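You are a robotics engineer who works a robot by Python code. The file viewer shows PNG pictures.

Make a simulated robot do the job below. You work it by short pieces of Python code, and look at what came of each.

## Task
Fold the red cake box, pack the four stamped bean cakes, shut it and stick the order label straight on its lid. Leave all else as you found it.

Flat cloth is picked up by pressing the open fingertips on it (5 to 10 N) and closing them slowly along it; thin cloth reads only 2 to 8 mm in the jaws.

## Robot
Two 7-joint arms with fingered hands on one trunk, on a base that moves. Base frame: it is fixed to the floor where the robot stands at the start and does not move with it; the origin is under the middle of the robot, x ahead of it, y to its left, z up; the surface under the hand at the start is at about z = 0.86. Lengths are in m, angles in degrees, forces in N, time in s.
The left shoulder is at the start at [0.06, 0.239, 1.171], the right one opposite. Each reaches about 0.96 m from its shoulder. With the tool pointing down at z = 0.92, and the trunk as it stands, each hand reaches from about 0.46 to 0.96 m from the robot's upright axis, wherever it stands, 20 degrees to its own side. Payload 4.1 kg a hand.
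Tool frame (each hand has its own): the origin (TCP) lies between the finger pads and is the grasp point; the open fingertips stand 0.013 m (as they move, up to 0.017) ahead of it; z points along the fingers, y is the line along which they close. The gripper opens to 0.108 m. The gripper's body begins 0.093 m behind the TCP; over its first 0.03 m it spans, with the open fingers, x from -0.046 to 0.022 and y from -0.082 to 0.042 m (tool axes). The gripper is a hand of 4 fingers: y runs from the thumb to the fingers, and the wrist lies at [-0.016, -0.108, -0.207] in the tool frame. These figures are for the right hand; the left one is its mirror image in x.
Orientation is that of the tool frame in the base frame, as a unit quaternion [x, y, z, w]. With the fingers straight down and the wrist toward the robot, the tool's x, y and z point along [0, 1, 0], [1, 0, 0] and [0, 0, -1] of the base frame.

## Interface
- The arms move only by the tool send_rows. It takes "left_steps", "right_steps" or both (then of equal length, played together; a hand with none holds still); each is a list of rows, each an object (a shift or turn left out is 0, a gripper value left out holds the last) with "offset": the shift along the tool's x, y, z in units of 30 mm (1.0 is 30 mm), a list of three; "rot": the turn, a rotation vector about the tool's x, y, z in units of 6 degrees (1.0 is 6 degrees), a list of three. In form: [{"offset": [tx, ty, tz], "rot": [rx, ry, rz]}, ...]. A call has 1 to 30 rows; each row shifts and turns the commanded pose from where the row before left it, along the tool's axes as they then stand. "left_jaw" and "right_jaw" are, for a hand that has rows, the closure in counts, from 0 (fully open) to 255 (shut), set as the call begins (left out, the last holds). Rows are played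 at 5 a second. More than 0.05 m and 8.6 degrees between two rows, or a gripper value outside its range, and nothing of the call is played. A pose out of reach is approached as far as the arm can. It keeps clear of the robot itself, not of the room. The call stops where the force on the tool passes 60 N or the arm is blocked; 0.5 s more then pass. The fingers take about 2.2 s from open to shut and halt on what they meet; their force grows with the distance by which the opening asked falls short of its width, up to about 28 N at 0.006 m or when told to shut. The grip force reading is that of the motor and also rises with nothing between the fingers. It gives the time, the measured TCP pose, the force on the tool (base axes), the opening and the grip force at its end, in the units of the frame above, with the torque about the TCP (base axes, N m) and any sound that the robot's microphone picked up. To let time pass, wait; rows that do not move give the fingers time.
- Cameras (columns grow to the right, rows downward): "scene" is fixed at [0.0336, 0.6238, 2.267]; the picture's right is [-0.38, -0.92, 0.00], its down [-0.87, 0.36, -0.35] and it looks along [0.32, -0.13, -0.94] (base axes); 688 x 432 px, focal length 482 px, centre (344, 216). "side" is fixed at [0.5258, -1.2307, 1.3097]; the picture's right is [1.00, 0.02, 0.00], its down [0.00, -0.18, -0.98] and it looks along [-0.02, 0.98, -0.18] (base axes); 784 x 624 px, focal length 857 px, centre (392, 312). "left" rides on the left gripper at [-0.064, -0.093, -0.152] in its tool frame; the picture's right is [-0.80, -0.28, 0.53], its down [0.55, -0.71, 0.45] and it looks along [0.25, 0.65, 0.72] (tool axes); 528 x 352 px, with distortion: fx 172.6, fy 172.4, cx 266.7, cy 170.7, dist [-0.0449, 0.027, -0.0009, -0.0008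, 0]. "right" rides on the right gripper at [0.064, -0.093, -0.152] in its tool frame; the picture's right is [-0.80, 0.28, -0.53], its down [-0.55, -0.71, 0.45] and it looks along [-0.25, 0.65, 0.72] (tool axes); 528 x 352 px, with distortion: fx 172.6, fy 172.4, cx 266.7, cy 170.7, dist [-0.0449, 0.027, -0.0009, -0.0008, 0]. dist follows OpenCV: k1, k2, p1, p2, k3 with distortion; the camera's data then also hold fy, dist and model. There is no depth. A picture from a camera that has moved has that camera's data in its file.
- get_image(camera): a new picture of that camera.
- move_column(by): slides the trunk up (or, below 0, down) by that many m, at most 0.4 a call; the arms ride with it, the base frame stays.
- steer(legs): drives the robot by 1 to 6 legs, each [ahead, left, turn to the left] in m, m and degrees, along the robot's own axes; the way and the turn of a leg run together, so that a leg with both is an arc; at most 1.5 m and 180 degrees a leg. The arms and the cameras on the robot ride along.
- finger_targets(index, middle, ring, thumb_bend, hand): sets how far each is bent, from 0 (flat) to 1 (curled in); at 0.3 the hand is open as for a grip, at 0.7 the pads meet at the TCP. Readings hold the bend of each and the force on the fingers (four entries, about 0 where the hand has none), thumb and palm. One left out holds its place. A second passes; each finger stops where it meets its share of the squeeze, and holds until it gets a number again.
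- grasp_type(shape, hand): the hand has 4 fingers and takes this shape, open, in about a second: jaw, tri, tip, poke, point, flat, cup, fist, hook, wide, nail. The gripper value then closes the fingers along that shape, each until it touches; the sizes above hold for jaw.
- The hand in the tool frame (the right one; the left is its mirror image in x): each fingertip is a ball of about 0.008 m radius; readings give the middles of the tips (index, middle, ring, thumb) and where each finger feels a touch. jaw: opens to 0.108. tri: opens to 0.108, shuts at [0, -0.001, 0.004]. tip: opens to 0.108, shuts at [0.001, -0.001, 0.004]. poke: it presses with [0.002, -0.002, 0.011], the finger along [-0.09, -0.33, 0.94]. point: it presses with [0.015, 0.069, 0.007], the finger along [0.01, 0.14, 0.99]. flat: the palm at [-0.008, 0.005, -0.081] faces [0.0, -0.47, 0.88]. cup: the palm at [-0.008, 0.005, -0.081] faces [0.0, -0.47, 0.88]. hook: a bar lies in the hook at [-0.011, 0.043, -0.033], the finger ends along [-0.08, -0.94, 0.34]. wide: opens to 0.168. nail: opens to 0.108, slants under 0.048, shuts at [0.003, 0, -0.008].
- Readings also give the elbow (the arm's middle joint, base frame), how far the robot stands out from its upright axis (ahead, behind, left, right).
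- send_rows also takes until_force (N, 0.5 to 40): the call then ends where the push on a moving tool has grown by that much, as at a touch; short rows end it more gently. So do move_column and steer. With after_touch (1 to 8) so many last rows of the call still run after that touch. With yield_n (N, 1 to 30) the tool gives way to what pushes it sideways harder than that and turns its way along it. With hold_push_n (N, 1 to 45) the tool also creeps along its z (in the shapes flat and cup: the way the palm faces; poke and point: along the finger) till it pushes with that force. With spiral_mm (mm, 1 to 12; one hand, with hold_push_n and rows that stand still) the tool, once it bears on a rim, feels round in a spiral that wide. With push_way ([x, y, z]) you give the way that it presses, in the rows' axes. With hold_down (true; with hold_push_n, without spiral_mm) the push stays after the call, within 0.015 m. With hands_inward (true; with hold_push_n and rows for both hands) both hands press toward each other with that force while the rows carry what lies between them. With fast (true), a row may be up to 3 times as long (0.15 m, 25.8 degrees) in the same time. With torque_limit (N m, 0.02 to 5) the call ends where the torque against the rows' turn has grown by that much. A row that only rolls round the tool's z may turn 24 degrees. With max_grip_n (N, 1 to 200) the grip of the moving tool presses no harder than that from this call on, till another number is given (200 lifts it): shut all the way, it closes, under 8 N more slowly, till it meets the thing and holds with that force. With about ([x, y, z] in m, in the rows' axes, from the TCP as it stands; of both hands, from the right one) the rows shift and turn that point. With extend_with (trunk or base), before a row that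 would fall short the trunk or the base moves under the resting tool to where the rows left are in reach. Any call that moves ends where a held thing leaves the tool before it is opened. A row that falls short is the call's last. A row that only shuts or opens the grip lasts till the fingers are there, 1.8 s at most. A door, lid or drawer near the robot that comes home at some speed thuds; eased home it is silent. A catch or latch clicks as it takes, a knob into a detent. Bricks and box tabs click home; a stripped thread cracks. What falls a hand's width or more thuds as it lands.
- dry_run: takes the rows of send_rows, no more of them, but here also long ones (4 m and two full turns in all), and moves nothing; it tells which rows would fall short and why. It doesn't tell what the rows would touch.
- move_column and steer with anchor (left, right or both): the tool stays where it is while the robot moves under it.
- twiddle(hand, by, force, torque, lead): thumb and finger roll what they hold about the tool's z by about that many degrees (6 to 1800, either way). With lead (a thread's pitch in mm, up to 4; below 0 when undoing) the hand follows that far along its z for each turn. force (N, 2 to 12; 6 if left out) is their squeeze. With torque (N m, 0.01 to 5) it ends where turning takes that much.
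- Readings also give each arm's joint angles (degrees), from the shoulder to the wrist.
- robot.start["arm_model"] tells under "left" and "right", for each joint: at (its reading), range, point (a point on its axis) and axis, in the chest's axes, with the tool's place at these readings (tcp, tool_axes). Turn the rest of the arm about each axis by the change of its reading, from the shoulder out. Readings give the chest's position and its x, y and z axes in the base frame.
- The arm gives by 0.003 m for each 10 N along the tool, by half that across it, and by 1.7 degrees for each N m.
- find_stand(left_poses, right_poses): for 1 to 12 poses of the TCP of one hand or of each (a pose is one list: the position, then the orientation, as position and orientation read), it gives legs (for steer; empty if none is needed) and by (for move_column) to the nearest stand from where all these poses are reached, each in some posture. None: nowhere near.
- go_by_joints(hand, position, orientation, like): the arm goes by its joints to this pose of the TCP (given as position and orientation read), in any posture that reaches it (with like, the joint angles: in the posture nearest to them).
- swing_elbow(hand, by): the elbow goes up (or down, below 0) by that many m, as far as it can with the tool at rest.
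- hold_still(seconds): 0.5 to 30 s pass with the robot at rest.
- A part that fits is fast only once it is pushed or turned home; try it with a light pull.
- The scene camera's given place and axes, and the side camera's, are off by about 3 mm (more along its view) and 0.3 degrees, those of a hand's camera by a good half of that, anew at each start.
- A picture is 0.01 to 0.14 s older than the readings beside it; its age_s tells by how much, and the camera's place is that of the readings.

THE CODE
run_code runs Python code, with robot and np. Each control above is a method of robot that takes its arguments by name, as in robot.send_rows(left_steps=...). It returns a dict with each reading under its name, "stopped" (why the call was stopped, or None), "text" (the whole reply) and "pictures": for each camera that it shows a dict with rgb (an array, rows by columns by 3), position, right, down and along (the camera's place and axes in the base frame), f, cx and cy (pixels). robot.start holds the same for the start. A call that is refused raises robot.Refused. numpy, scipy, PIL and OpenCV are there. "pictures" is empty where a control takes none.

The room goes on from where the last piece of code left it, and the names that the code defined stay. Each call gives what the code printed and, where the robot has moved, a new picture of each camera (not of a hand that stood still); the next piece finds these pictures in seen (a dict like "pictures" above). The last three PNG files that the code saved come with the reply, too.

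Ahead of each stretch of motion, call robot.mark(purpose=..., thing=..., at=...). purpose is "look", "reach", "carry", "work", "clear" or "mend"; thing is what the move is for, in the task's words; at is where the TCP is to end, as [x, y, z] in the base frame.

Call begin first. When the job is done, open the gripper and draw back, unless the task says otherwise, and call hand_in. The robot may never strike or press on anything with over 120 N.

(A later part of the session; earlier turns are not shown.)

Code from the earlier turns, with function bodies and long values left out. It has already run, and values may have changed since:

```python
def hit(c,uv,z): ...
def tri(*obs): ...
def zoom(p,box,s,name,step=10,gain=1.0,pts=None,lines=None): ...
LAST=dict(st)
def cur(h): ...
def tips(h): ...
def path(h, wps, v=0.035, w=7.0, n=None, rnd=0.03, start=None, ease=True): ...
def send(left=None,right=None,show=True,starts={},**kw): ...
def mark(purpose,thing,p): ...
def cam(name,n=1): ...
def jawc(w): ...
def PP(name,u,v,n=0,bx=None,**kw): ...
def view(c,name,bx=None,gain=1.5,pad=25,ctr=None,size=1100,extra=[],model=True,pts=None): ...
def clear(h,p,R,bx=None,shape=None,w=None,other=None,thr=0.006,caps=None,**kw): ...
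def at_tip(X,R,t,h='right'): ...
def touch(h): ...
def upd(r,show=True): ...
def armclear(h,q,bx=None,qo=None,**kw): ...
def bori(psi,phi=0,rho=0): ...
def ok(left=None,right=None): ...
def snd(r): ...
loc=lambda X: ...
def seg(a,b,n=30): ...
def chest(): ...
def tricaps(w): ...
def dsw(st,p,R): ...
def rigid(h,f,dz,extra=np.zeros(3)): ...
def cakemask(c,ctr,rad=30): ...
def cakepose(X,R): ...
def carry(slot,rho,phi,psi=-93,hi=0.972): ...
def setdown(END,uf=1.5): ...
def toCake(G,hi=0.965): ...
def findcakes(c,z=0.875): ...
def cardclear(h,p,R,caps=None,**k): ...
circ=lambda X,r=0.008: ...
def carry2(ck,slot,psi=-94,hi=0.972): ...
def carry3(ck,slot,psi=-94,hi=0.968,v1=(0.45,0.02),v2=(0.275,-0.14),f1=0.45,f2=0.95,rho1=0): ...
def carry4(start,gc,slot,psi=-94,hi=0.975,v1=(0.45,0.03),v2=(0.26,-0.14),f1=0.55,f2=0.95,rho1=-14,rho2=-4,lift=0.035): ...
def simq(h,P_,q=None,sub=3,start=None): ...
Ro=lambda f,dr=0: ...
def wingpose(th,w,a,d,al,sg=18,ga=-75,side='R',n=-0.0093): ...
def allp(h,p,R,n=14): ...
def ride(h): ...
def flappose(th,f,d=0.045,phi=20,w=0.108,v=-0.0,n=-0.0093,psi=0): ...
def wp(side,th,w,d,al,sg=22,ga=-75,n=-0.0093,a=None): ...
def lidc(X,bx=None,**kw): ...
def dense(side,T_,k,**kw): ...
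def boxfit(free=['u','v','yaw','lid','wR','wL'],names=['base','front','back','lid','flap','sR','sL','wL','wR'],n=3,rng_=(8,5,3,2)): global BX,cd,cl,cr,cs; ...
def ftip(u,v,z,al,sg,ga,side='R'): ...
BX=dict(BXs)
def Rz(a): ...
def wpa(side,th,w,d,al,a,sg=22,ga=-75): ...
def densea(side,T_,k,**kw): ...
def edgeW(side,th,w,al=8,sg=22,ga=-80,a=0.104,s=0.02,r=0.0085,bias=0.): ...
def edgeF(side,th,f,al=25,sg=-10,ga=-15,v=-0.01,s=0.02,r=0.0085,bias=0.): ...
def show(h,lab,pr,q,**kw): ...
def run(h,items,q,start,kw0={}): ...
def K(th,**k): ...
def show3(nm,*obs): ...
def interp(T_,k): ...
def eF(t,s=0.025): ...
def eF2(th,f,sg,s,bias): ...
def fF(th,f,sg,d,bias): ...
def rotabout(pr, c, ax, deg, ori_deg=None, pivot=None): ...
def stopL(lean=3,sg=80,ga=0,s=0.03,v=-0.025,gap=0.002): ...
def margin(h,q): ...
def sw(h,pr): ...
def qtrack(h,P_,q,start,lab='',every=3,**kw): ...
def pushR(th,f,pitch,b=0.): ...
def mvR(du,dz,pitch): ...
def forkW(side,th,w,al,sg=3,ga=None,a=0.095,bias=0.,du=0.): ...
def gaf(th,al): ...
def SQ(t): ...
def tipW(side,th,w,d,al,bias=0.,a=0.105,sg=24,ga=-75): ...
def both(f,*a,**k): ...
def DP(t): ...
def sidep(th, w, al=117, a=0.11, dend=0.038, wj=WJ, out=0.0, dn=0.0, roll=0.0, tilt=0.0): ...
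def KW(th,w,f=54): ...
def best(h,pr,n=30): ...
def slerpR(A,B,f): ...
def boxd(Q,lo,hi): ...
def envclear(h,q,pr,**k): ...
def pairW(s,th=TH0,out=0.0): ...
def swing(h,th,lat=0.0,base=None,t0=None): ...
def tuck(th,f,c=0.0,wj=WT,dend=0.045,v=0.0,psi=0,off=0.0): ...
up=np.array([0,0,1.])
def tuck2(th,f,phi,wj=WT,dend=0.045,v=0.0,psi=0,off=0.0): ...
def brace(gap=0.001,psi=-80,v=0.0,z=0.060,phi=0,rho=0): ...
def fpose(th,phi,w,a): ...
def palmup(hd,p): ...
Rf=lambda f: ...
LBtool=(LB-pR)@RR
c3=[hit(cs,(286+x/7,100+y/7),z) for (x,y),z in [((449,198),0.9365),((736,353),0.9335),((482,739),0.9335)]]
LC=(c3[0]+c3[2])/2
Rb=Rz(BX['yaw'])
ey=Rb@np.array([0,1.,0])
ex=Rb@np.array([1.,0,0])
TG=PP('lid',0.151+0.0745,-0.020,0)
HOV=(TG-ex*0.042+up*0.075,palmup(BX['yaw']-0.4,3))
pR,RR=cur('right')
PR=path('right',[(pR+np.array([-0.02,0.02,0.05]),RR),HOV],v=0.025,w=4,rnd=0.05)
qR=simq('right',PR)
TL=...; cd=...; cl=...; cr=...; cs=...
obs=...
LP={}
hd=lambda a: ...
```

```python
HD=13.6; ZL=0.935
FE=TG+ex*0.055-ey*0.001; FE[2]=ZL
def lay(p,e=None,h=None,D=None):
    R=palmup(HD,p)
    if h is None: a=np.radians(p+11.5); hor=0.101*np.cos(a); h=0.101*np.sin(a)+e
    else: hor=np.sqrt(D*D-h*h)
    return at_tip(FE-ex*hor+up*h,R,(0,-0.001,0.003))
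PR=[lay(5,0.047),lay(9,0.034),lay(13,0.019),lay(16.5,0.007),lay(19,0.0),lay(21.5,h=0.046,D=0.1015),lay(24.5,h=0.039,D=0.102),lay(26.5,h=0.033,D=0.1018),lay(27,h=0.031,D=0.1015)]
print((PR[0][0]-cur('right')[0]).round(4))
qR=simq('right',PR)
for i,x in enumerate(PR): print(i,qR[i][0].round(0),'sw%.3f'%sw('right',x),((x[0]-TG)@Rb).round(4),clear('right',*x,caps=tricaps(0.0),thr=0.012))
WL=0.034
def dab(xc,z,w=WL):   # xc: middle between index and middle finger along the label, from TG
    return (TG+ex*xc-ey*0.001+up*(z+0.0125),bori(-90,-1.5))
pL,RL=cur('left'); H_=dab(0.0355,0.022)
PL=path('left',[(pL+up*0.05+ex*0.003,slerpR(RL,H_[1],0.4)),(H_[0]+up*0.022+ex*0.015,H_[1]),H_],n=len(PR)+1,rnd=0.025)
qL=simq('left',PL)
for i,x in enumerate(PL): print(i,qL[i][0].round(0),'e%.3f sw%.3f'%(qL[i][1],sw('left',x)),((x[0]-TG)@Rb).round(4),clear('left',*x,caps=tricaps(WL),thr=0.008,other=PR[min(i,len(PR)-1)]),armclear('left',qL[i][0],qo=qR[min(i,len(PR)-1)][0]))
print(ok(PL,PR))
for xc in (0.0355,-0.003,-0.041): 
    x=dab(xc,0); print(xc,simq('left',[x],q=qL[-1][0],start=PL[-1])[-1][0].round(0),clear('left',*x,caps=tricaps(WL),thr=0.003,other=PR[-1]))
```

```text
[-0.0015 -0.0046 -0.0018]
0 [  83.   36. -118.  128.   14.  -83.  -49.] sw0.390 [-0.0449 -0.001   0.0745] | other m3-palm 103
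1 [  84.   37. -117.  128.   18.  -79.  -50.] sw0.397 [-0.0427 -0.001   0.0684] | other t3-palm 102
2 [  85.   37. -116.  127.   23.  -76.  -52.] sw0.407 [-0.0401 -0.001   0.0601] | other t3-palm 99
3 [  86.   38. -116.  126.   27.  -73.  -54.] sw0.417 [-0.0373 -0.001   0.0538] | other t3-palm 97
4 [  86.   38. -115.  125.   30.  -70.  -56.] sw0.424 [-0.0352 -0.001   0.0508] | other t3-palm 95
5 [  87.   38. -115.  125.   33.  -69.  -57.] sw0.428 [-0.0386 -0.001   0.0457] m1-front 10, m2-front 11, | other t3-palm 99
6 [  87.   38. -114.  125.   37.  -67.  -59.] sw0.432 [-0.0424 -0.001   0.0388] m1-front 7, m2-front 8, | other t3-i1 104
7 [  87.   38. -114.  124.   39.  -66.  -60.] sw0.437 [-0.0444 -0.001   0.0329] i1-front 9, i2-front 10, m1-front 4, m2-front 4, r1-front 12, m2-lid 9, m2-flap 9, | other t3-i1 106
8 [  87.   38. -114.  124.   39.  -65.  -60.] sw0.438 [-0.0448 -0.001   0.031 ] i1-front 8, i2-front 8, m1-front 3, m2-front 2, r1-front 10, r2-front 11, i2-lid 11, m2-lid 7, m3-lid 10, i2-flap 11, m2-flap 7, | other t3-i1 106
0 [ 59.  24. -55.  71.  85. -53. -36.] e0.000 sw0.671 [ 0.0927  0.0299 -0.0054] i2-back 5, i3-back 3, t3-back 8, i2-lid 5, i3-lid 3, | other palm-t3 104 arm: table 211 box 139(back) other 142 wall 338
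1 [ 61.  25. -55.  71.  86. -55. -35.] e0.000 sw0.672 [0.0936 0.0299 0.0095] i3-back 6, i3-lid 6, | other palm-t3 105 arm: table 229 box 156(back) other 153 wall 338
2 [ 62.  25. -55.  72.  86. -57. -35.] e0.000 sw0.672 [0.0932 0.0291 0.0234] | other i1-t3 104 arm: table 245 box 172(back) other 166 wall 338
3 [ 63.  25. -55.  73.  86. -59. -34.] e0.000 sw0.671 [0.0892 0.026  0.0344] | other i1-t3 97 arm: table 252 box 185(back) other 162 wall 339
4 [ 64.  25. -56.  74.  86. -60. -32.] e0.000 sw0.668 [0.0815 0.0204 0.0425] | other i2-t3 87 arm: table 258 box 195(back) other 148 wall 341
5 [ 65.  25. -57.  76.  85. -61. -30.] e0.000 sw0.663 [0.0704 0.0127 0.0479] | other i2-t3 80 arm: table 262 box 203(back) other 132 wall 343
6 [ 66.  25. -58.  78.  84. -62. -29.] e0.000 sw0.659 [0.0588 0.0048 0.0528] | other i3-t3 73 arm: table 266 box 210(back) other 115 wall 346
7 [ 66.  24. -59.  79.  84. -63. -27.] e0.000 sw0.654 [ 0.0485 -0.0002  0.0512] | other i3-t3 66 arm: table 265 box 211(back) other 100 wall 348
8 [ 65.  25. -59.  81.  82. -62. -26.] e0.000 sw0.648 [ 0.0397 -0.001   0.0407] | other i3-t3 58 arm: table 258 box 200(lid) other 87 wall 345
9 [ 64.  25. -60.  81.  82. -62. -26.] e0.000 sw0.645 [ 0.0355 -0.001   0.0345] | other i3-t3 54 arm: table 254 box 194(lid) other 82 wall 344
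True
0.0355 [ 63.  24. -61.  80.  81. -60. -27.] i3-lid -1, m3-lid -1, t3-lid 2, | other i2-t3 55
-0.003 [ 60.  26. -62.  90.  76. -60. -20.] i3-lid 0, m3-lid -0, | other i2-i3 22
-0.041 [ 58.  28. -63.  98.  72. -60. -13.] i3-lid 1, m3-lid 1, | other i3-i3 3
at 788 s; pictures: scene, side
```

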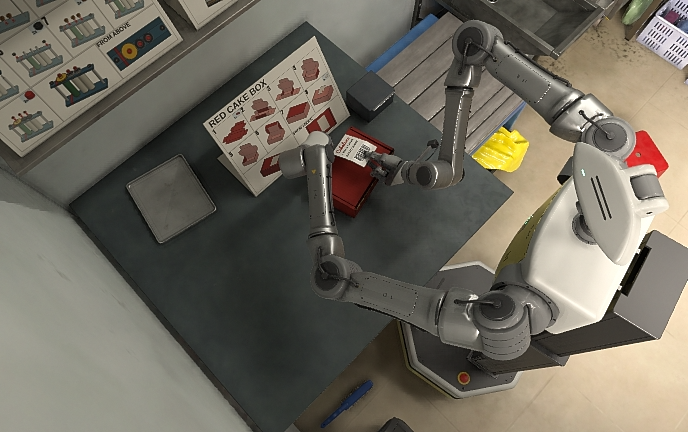

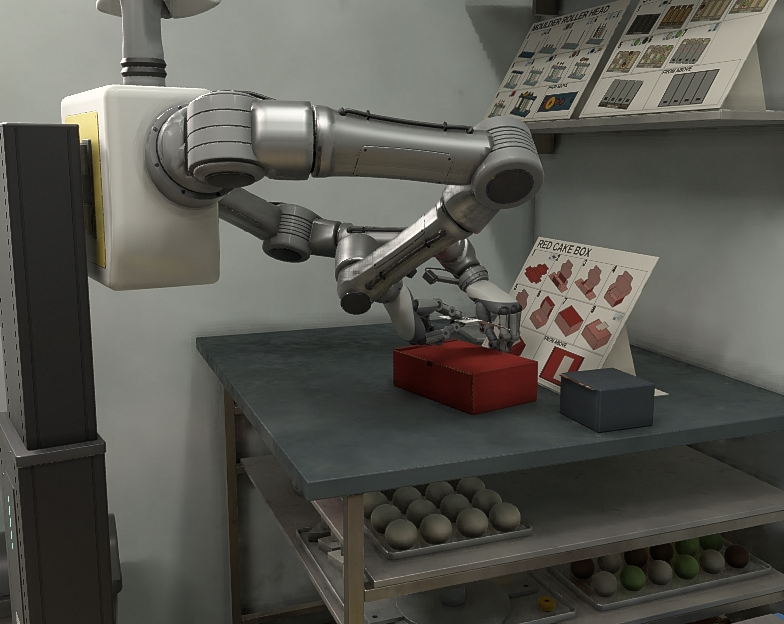

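```python
PR=[lay(5,0.047),lay(9,0.034),lay(13,0.019),lay(16.5,0.007),lay(19,0.0),lay(21.5,h=0.047,D=0.1015),lay(24.5,h=0.041,D=0.102),lay(26.5,h=0.036,D=0.1018),lay(27,h=0.035,D=0.1015)]
if ok(PL,PR):
    mark('carry','the order label',PR[-1][0]); r=send(PL,PR,left_jaw=jawc(WL)); snd(r)
    print((cur('right')[0]-PR[-1][0]).round(4),(cur('left')[0]-PL[-1][0]).round(4)); print(((tips('left')-TG)@Rb).round(4))
    TG2=TG-ex*0.003; TL=np.array([TG2+ex*a+ey*b+up*(-0.0003+(a-0.058)*0.024) for a,b in [(0.058,0.039),(0.058,-0.039),(-0.058,-0.039),(-0.058,0.039),(0.058,0.039)]])
    cr=cam('right',2); cd=cam('side',3); cs=cam('scene',3); cl=cam('left',2); X_=np.vstack([TL,TL+up*0.04])
    view(cr,'/tmp/a.png',ctr=X_,model=False,extra=[TL],gain=1.2,pad=40); view(cd,'/tmp/b.png',ctr=X_,model=False,extra=[TL],gain=1.2); view(cl,'/tmp/c.png',ctr=X_,model=False,extra=[TL],gain=1.0,pad=40)
```

```text
t 790.3 stopped: None
  > left joints allow a turn about the tool's z of: [50.0, -50.0]
  > right joints allow a turn about the tool's z of: [150.0, -120.0]
l p [ 0.2705 -0.3789  0.9695] ang [-75.9  -1.6  -0.1] F [-0.  -0.5 -0.1] w 0.031 ff [0.0, 0.1, 0.0, 0.0, 0.0, 0.0] q [ 64  25 -60  82  81 -62 -25] elb [-0.02 -0.06  1.19]
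r p [ 0.1953 -0.3988  0.9701] ang [-166.   -63.    -0.5] F [-0.2 -0.4 -0.7] w 0.0002 ff [4.4, 3.5, 0.1, 0.0, 7.8, 0.0] q [  87   39 -114  125   39  -65  -60] elb [ 0.11 -0.71  1.34]
[] None None
[ 0.0007 -0.0018 -0.0004] [-0.0007 -0.0011 -0.0005]
[[ 0.0256 -0.0259  0.0286]
 [ 0.0447 -0.027   0.0289]
 [ 0.0618  0.0026  0.0924]
 [ 0.0362  0.0231  0.0312]]
/tmp/a.png box (150, 120, 342, 309) scale 5.5
/tmp/b.png box (409, 303, 534, 391) scale 9.0
/tmp/c.png box (203, 89, 420, 292) scale 5.0
at 790 s; pictures: scene, right, left, side, a.png, b.png, c.png
```

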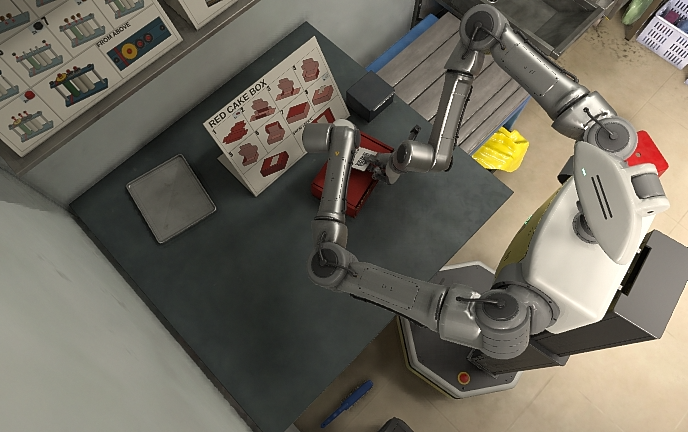

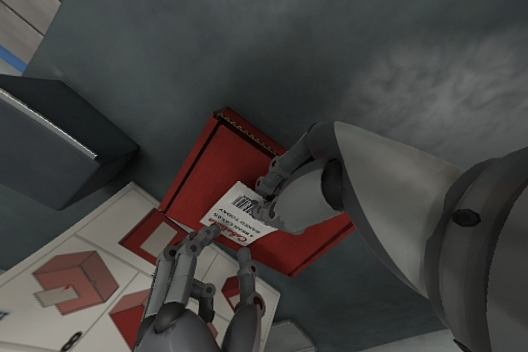

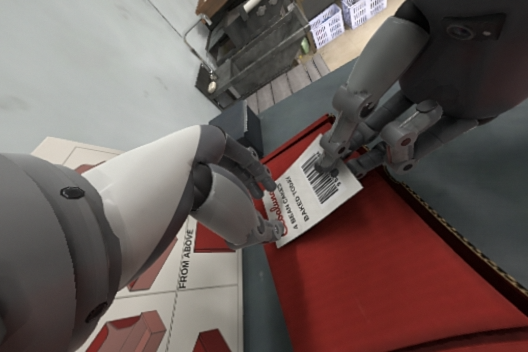

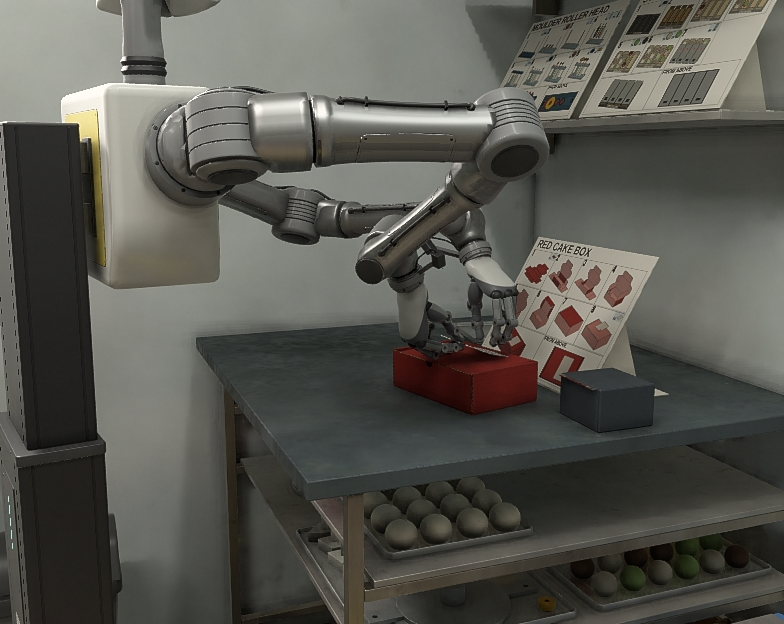

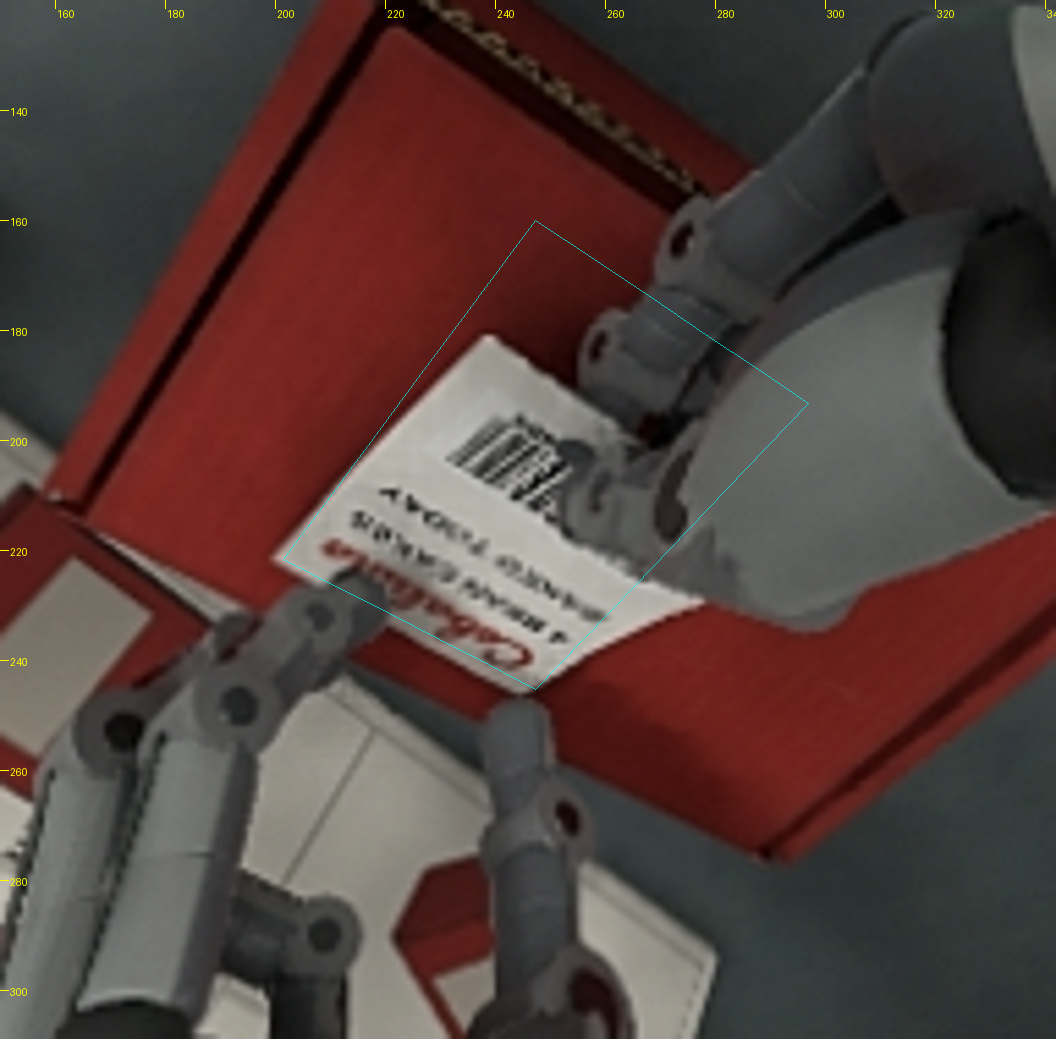

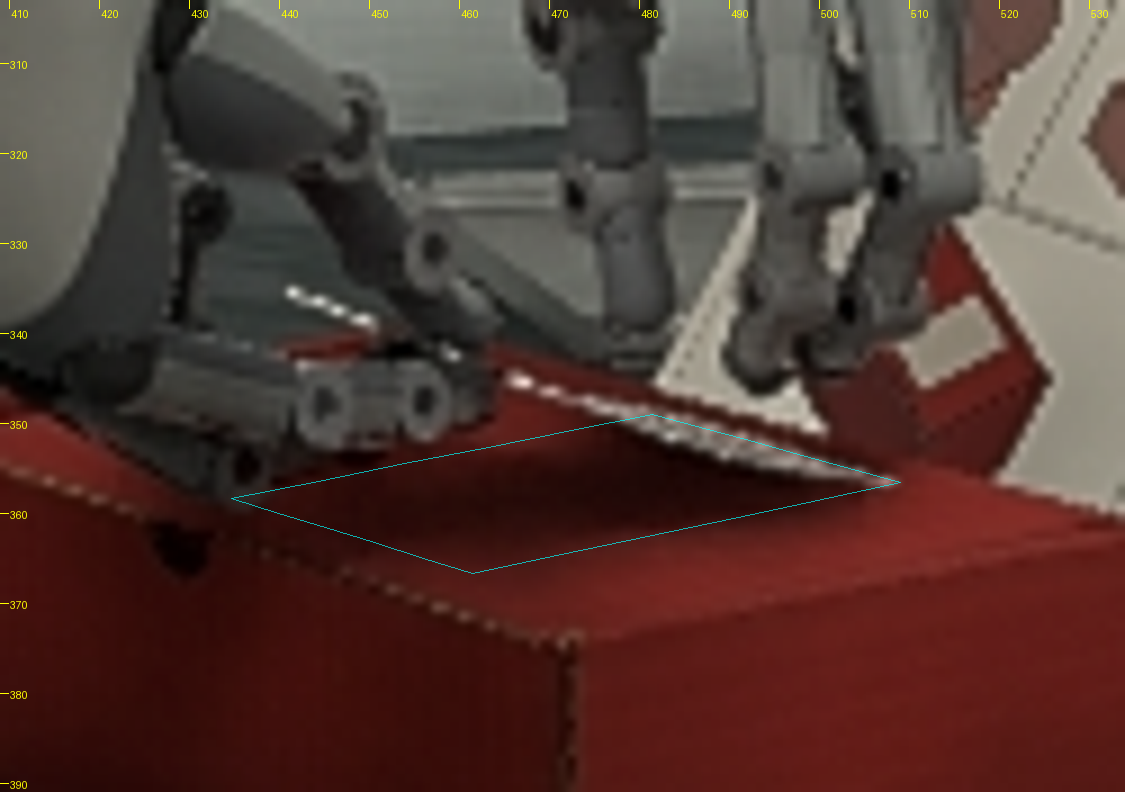

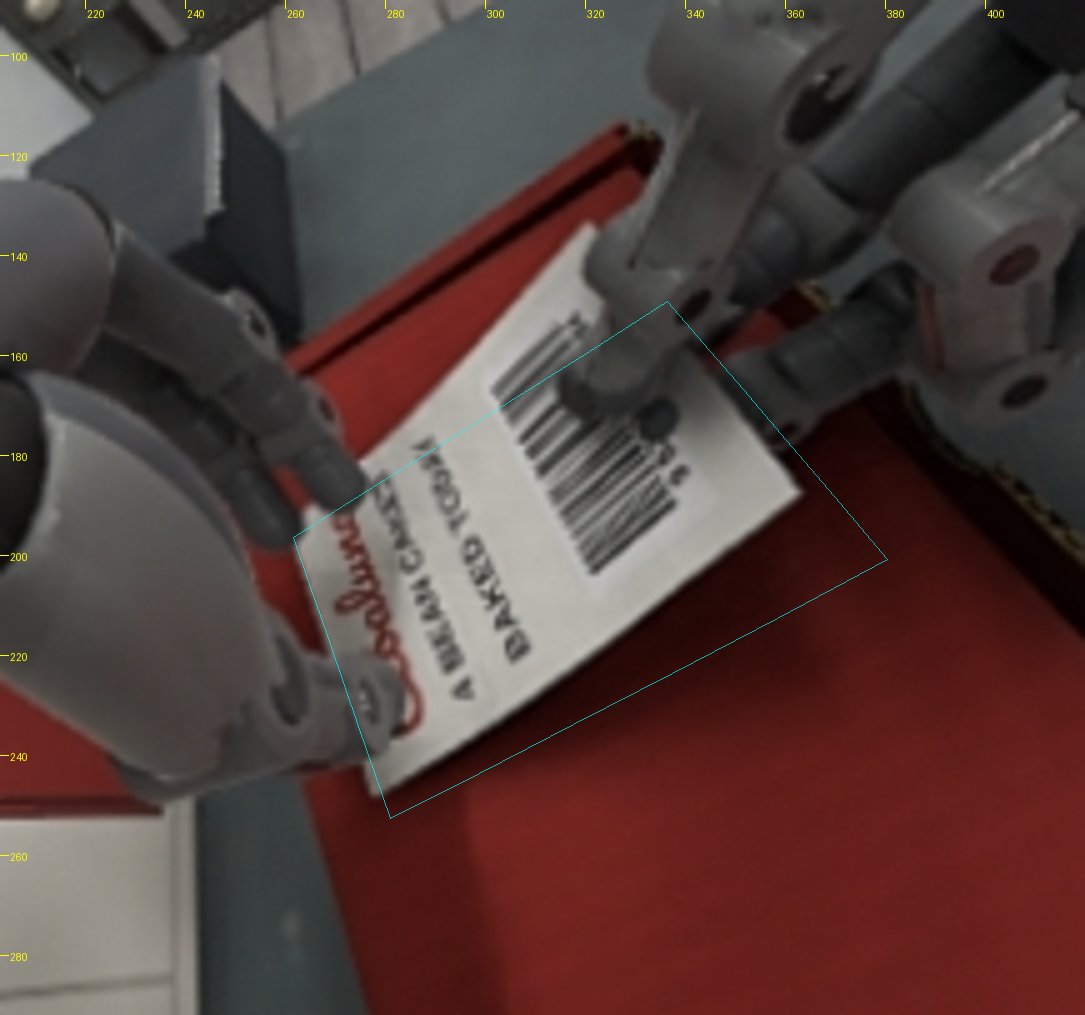

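```python
a,b=hit(cr,(199.5,221.3),0.935),hit(cr,(245,246.3),0.935); c,d=hit(cr,(165.8,213.2),0.935),hit(cr,(288.5,275),0.935)
print('label far edge',hd(b-a)-90,'hinge',hd(d-c)-90,np.linalg.norm(b-a),np.linalg.norm(d-c),((a-c)@Rb).round(4),((d-b)@Rb).round(4))
if abs(hd(b-a)-hd(d-c))<3:
    P0=(dab(0.036,0.006)[0]-ey*0.001,bori(-90,-3)); PL=path('left',[P0],n=3,ease=False)
    mark('work','the order label',P0[0]-up*0.006); r=send(PL)
    r=upd(robot.send_rows(left_steps=[{}]*5,hold_push_n=6,hold_down=True)); snd(r)
    print(((tips('left')-TG)@Rb).round(4),[None if t is None else ((t-TG)@Rb).round(4) for t in touch('left')])
    cr=cam('right',1); cd=cam('side',1); cl=cam('left',1)
    view(cr,'/tmp/a.png',ctr=X_,model=False,extra=[TL],gain=1.2,pad=40,size=900); view(cd,'/tmp/b.png',ctr=X_,model=False,extra=[TL],gain=1.2,size=900); view(cl,'/tmp/c.png',ctr=X_,model=False,extra=[TL],gain=1.0,pad=40,size=900)
```

```text
label far edge 12.18150012096308 hinge 13.867273096759376 0.07928149303516167 0.22291901031052547 [-0.0156  0.0444  0.    ] [0.0141 0.0993 0.    ]
t 791.4 stopped: None
  > left joints allow a turn about the tool's z of: [50.0, -50.0]
l p [ 0.2723 -0.3772  0.9542] ang [-75.9  -3.    0. ] F [ 0.4 -0.6  0.5] w 0.031 ff [0.1, 0.0, 0.1, 0.1, 0.0, 0.1] q [ 64  24 -61  80  80 -62 -26] elb [-0.01 -0.07  1.18]
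r p [ 0.1953 -0.3989  0.9701] ang [-166.   -63.    -0.5] F [-0.3  0.7 -0.3] w 0.0002 ff [4.5, 3.4, 0.0, 0.1, 7.7, 0.0] q [  87   39 -114  125   39  -65  -60] elb [ 0.11 -0.71  1.34]
t 792.9 stopped: None
  > left joints allow a turn about the tool's z of: [50.0, -50.0]
l p [ 0.2733 -0.3784  0.9505] ang [-75.9  -2.7   0.2] F [ 1.4 -0.6  4.8] w 0.0314 ff [0.2, 4.8, 0.0, 0.0, 0.0, 0.1] q [ 64  23 -61  80  80 -61 -26] elb [-0.01 -0.07  1.18]
r p [ 0.1953 -0.3991  0.9699] ang [-166.2  -62.9   -0.6] F [ 1.  -0.3 -0.2] w 0.0002 ff [4.4, 3.2, 0.0, 0.0, 7.1, 0.1] q [  87   39 -114  125   39  -65  -60] elb [ 0.11 -0.71  1.34]
[] None None
[[ 0.0279 -0.0257  0.0094]
 [ 0.0464 -0.0264  0.0097]
 [ 0.0645  0.0012  0.0736]
 [ 0.0391  0.0229  0.0127]] [array([ 0.0313, -0.0269,  0.0002]), array([ 0.0491, -0.024 ,  0.0009]), None, None]
/tmp/a.png box (150, 120, 342, 309) scale 4.5
/tmp/b.png box (409, 303, 534, 391) scale 7.0
/tmp/c.png box (195, 76, 424, 291) scale 4.0
at 793 s; pictures: scene, left, side, a.png, b.png, c.png
```

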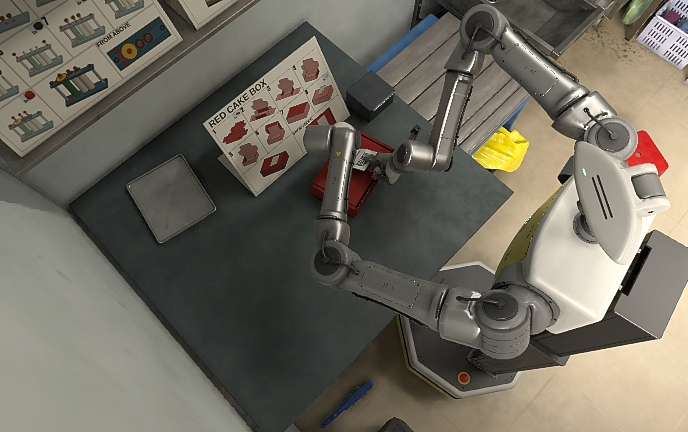

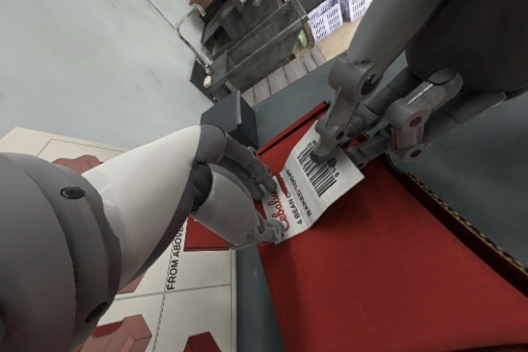

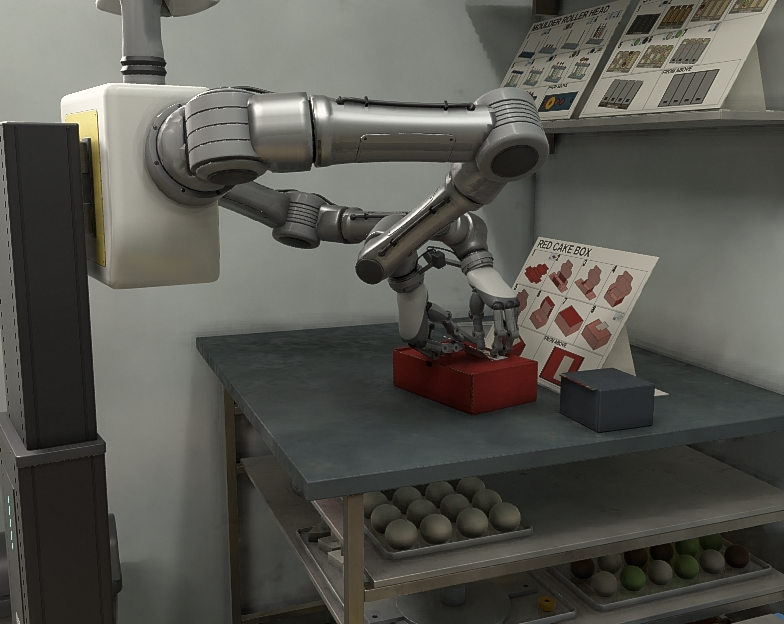

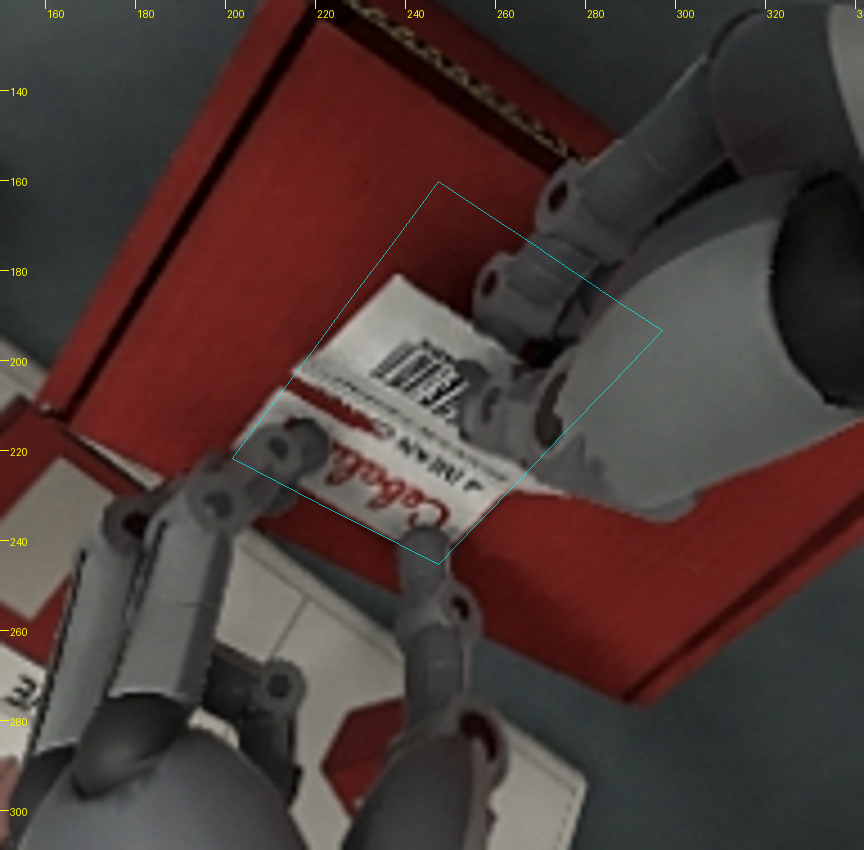

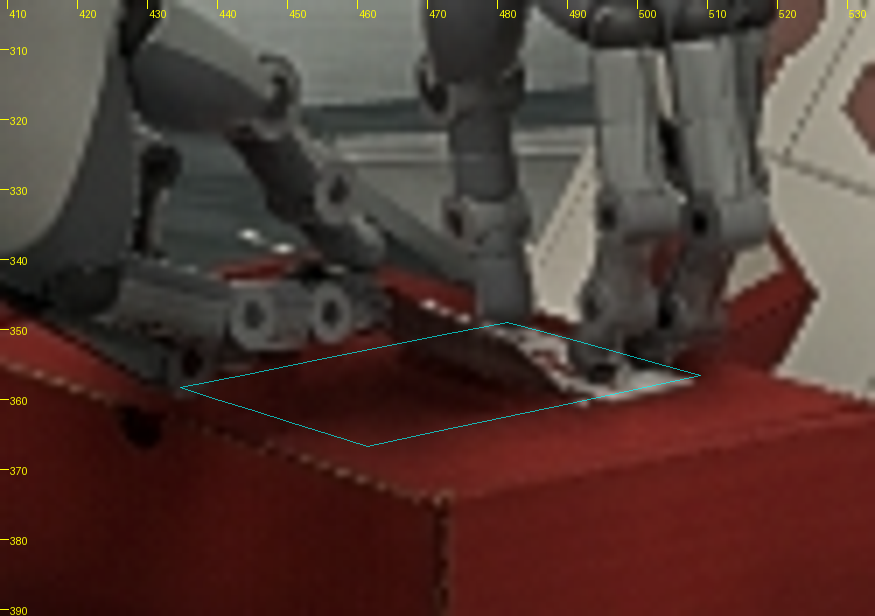

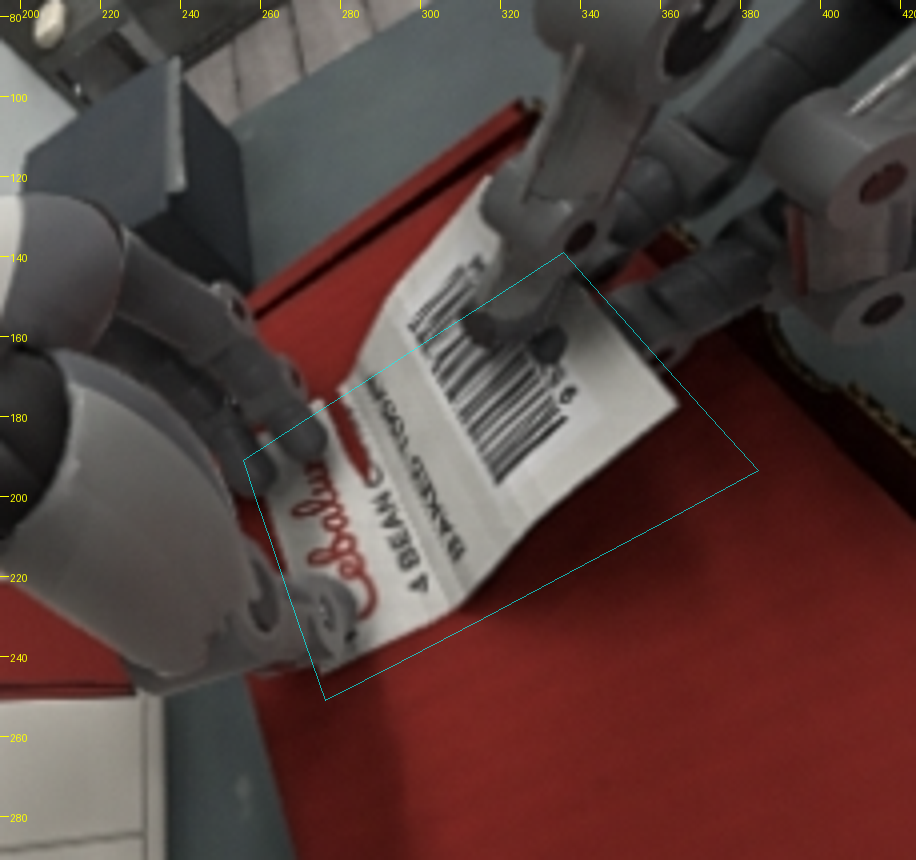

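```python
pR,RR=cur('right')
PR=[(pR+up*a-ex*b,RR) for a,b in [(0.002,0.0),(0.005,0.001),(0.005,0.007),(0.004,0.016),(0.004,0.028),(0.007,0.043),(0.012,0.055),(0.015,0.06)]]
if ok(None,PR):
    mark('clear','the order label',PR[-1][0]); r=send(None,PR,right_jaw=jawc(0.014)); snd(r)
    cr=cam('right',2); cd=cam('side',2); cl=cam('left',2)
    view(cr,'/tmp/a.png',ctr=X_,model=False,extra=[TL],gain=1.2,pad=40,size=900); view(cd,'/tmp/b.png',ctr=X_,model=False,extra=[TL],gain=1.2,size=1000); view(cl,'/tmp/c.png',ctr=X_,model=False,extra=[TL],gain=1.0,pad=40,size=900)
```

```text
t 794.9 stopped: None
  > right joints allow a turn about the tool's z of: [150.0, -120.0]
l p [ 0.2729 -0.3788  0.9505] ang [-76.   -2.6   0.1] F [1.2 0.7 6.4] w 0.0314 ff [4.8, 0.9, 0.0, 0.0, 0.0, 0.0] q [ 63  23 -61  79  80 -61 -27] elb [-0.01 -0.07  1.18]
r p [ 0.1374 -0.4134  0.9841] ang [-166.   -63.    -0.5] F [-0.7  0.8  0.2] w 0.0158 ff [0.1, 0.1, 0.0, 0.1, 0.0, 0.0] q [  87   39 -116  134   35  -72  -53] elb [ 0.12 -0.71  1.34]
[] None None
/tmp/a.png box (135, 149, 309, 322) scale 5.0
/tmp/b.png box (409, 303, 534, 391) scale 8.0
/tmp/c.png box (194, 78, 422, 291) scale 4.0
at 795 s; pictures: scene, right, side, a.png, b.png, c.png
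```

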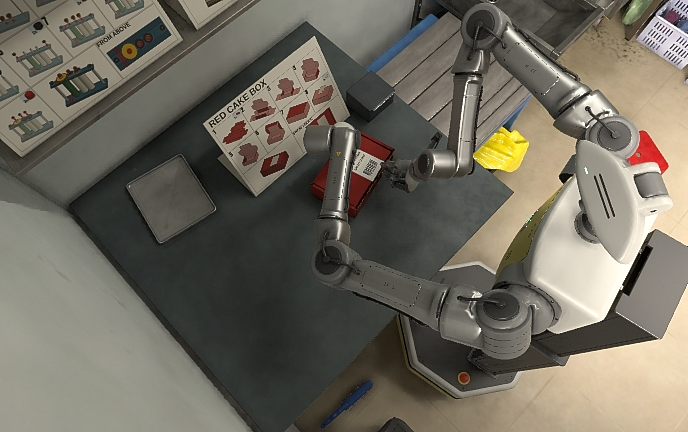

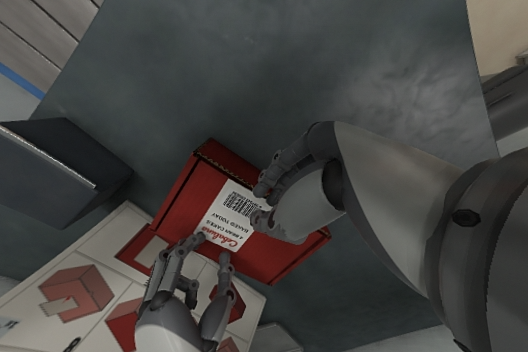

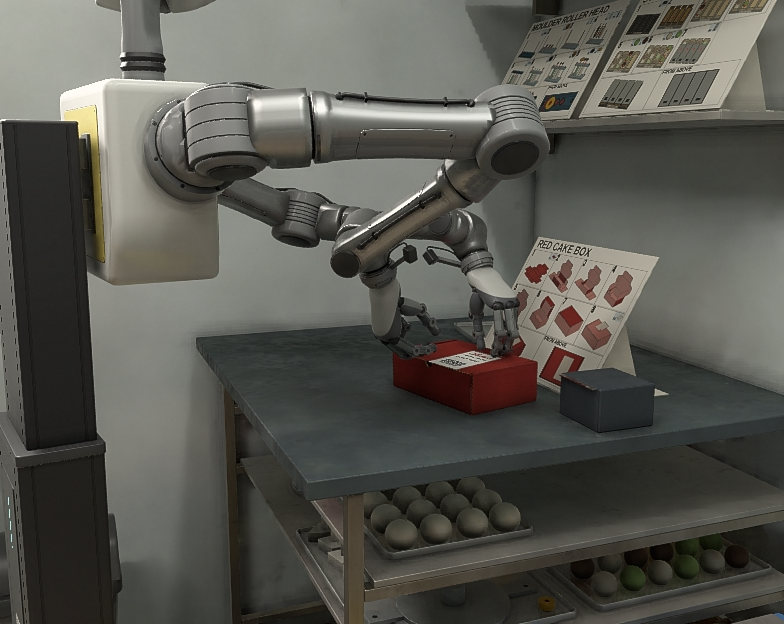

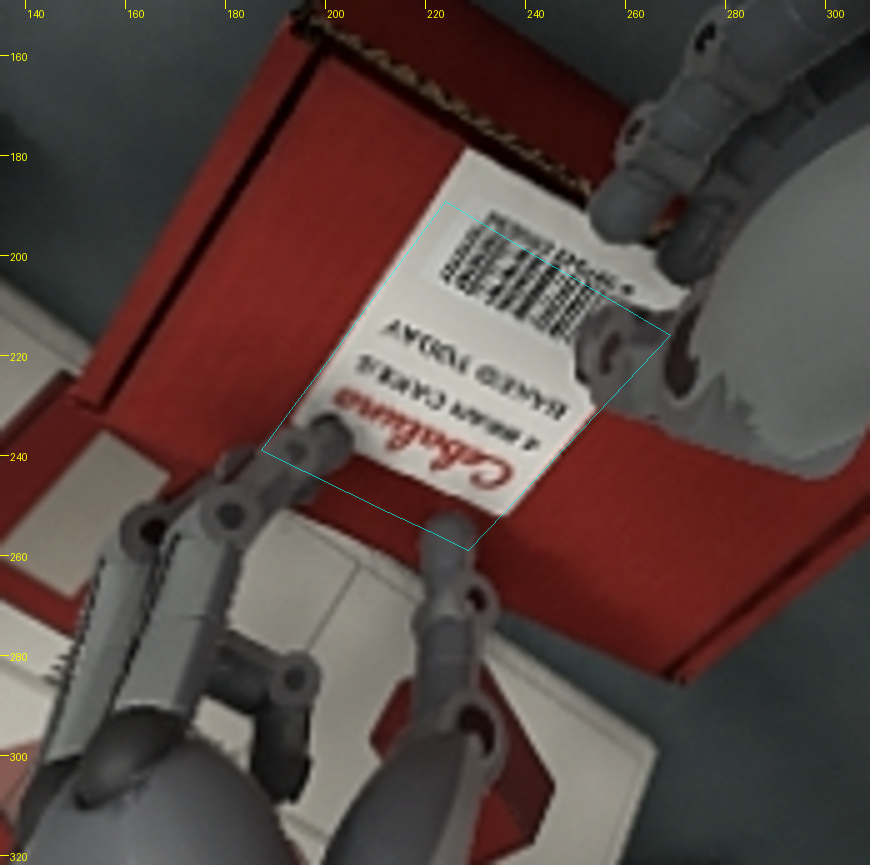

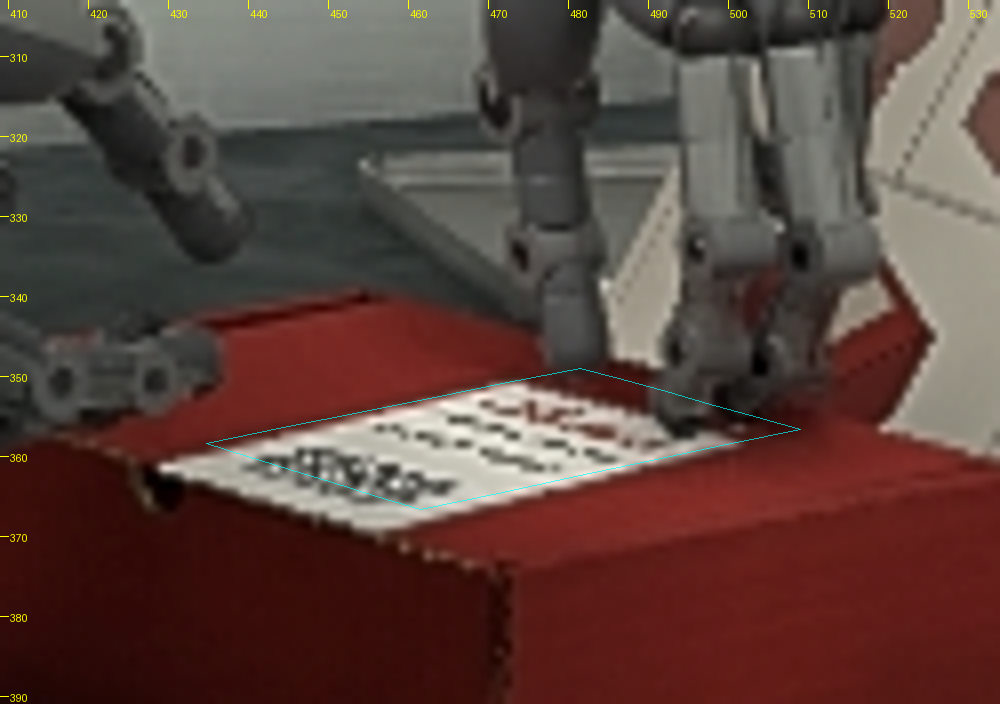

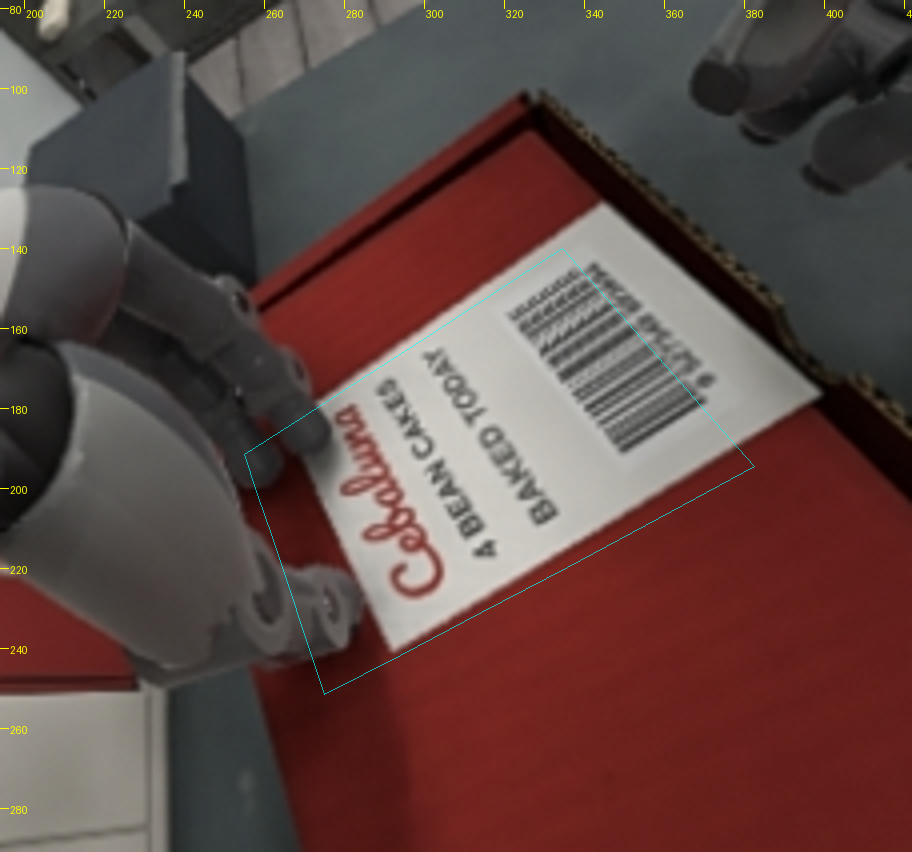

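```python
print(r['text'][:1800])
zoom(cl,(250,90,430,250),6,'/tmp/a.png',step=10,gain=1.3)
zoom(cr,(140,140,290,295),7,'/tmp/b.png',step=10,gain=1.4)
cs=cam('scene',3); zoom(cs,(335,120,400,225),10,'/tmp/c.png',step=10,gain=1.1)
```

```text
time_s: 794.9
left_position: [0.6811, 0.3624, 0.9505]
left_orientation: [0.95, 0.311, -0.006, -0.022]
left_wrist_force: [0.9, 1.1, 6.4]
left_still pressing with: 6
left_wrist_torque: [-0.11, -0.11, -0.01]
left_width: 0.0314
left_gripper_force: 0.2
left_shape: tri
left_bend: [0.58, 0.57, 0.95, 0.59]
left_finger forces: [4.8, 0.9, 0.0, 0.0, 0.0, 0.0]
left_fingertips: [[-0.0096, 0.0237, 0.0045], [0.0095, 0.0245, 0.0044], [0.0272, -0.0062, -0.0583], [0.0016, -0.025, 0.0035]]
left_touch: [[-0.0042, 0.0261, 0.0132], [0.0138, 0.0236, 0.014], -, -]
left_joint angles: [63.2, 22.9, -61.0, 79.1, 80.0, -60.8, -27.1]
left_elbow: [0.2985, 0.5392, 1.1801]
right_position: [0.5688, 0.2791, 0.9841]
right_orientation: [0.759, -0.388, 0.233, -0.468]
right_wrist_force: [-1.0, 0.5, 0.2]
right_wrist_torque: [0.01, 0.0, 0.03]
right_width: 0.0158
right_gripper_force: 0.1
right_shape: tri
right_bend: [0.65, 0.65, 0.95, 0.64]
right_finger forces: [0.1, 0.1, 0.0, 0.1, 0.0, 0.0]
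right_fingertips: [[0.0083, 0.0147, 0.0041], [-0.0101, 0.015, 0.0042], [-0.0272, -0.0076, -0.0598], [0.0005, -0.0148, 0.0025]]
right_joint angles: [87.0, 39.1, -115.6, 134.4, 34.9, -71.7, -52.9]
right_elbow: [0.6619, 0.0011, 1.3415]
right joints allow a turn about the tool's z of: [150.0, -120.0]
trunk travel left (down, up): [-0.82, 0.12]
robot x, y, heading: [0.0863, 0.0548, 32.0]
stands out: [0.729, 0.289, 0.369, 0.432]
chest position: [0.0902, 0.0574, 1.3169]
chest axes: [[0.8449, 0.5348, -0.004], [-0.5348, 0.8449, 0.0002], [0.0035, 0.002, 1.0]]
at 795 s; pictures: a.png, b.png, c.png
```

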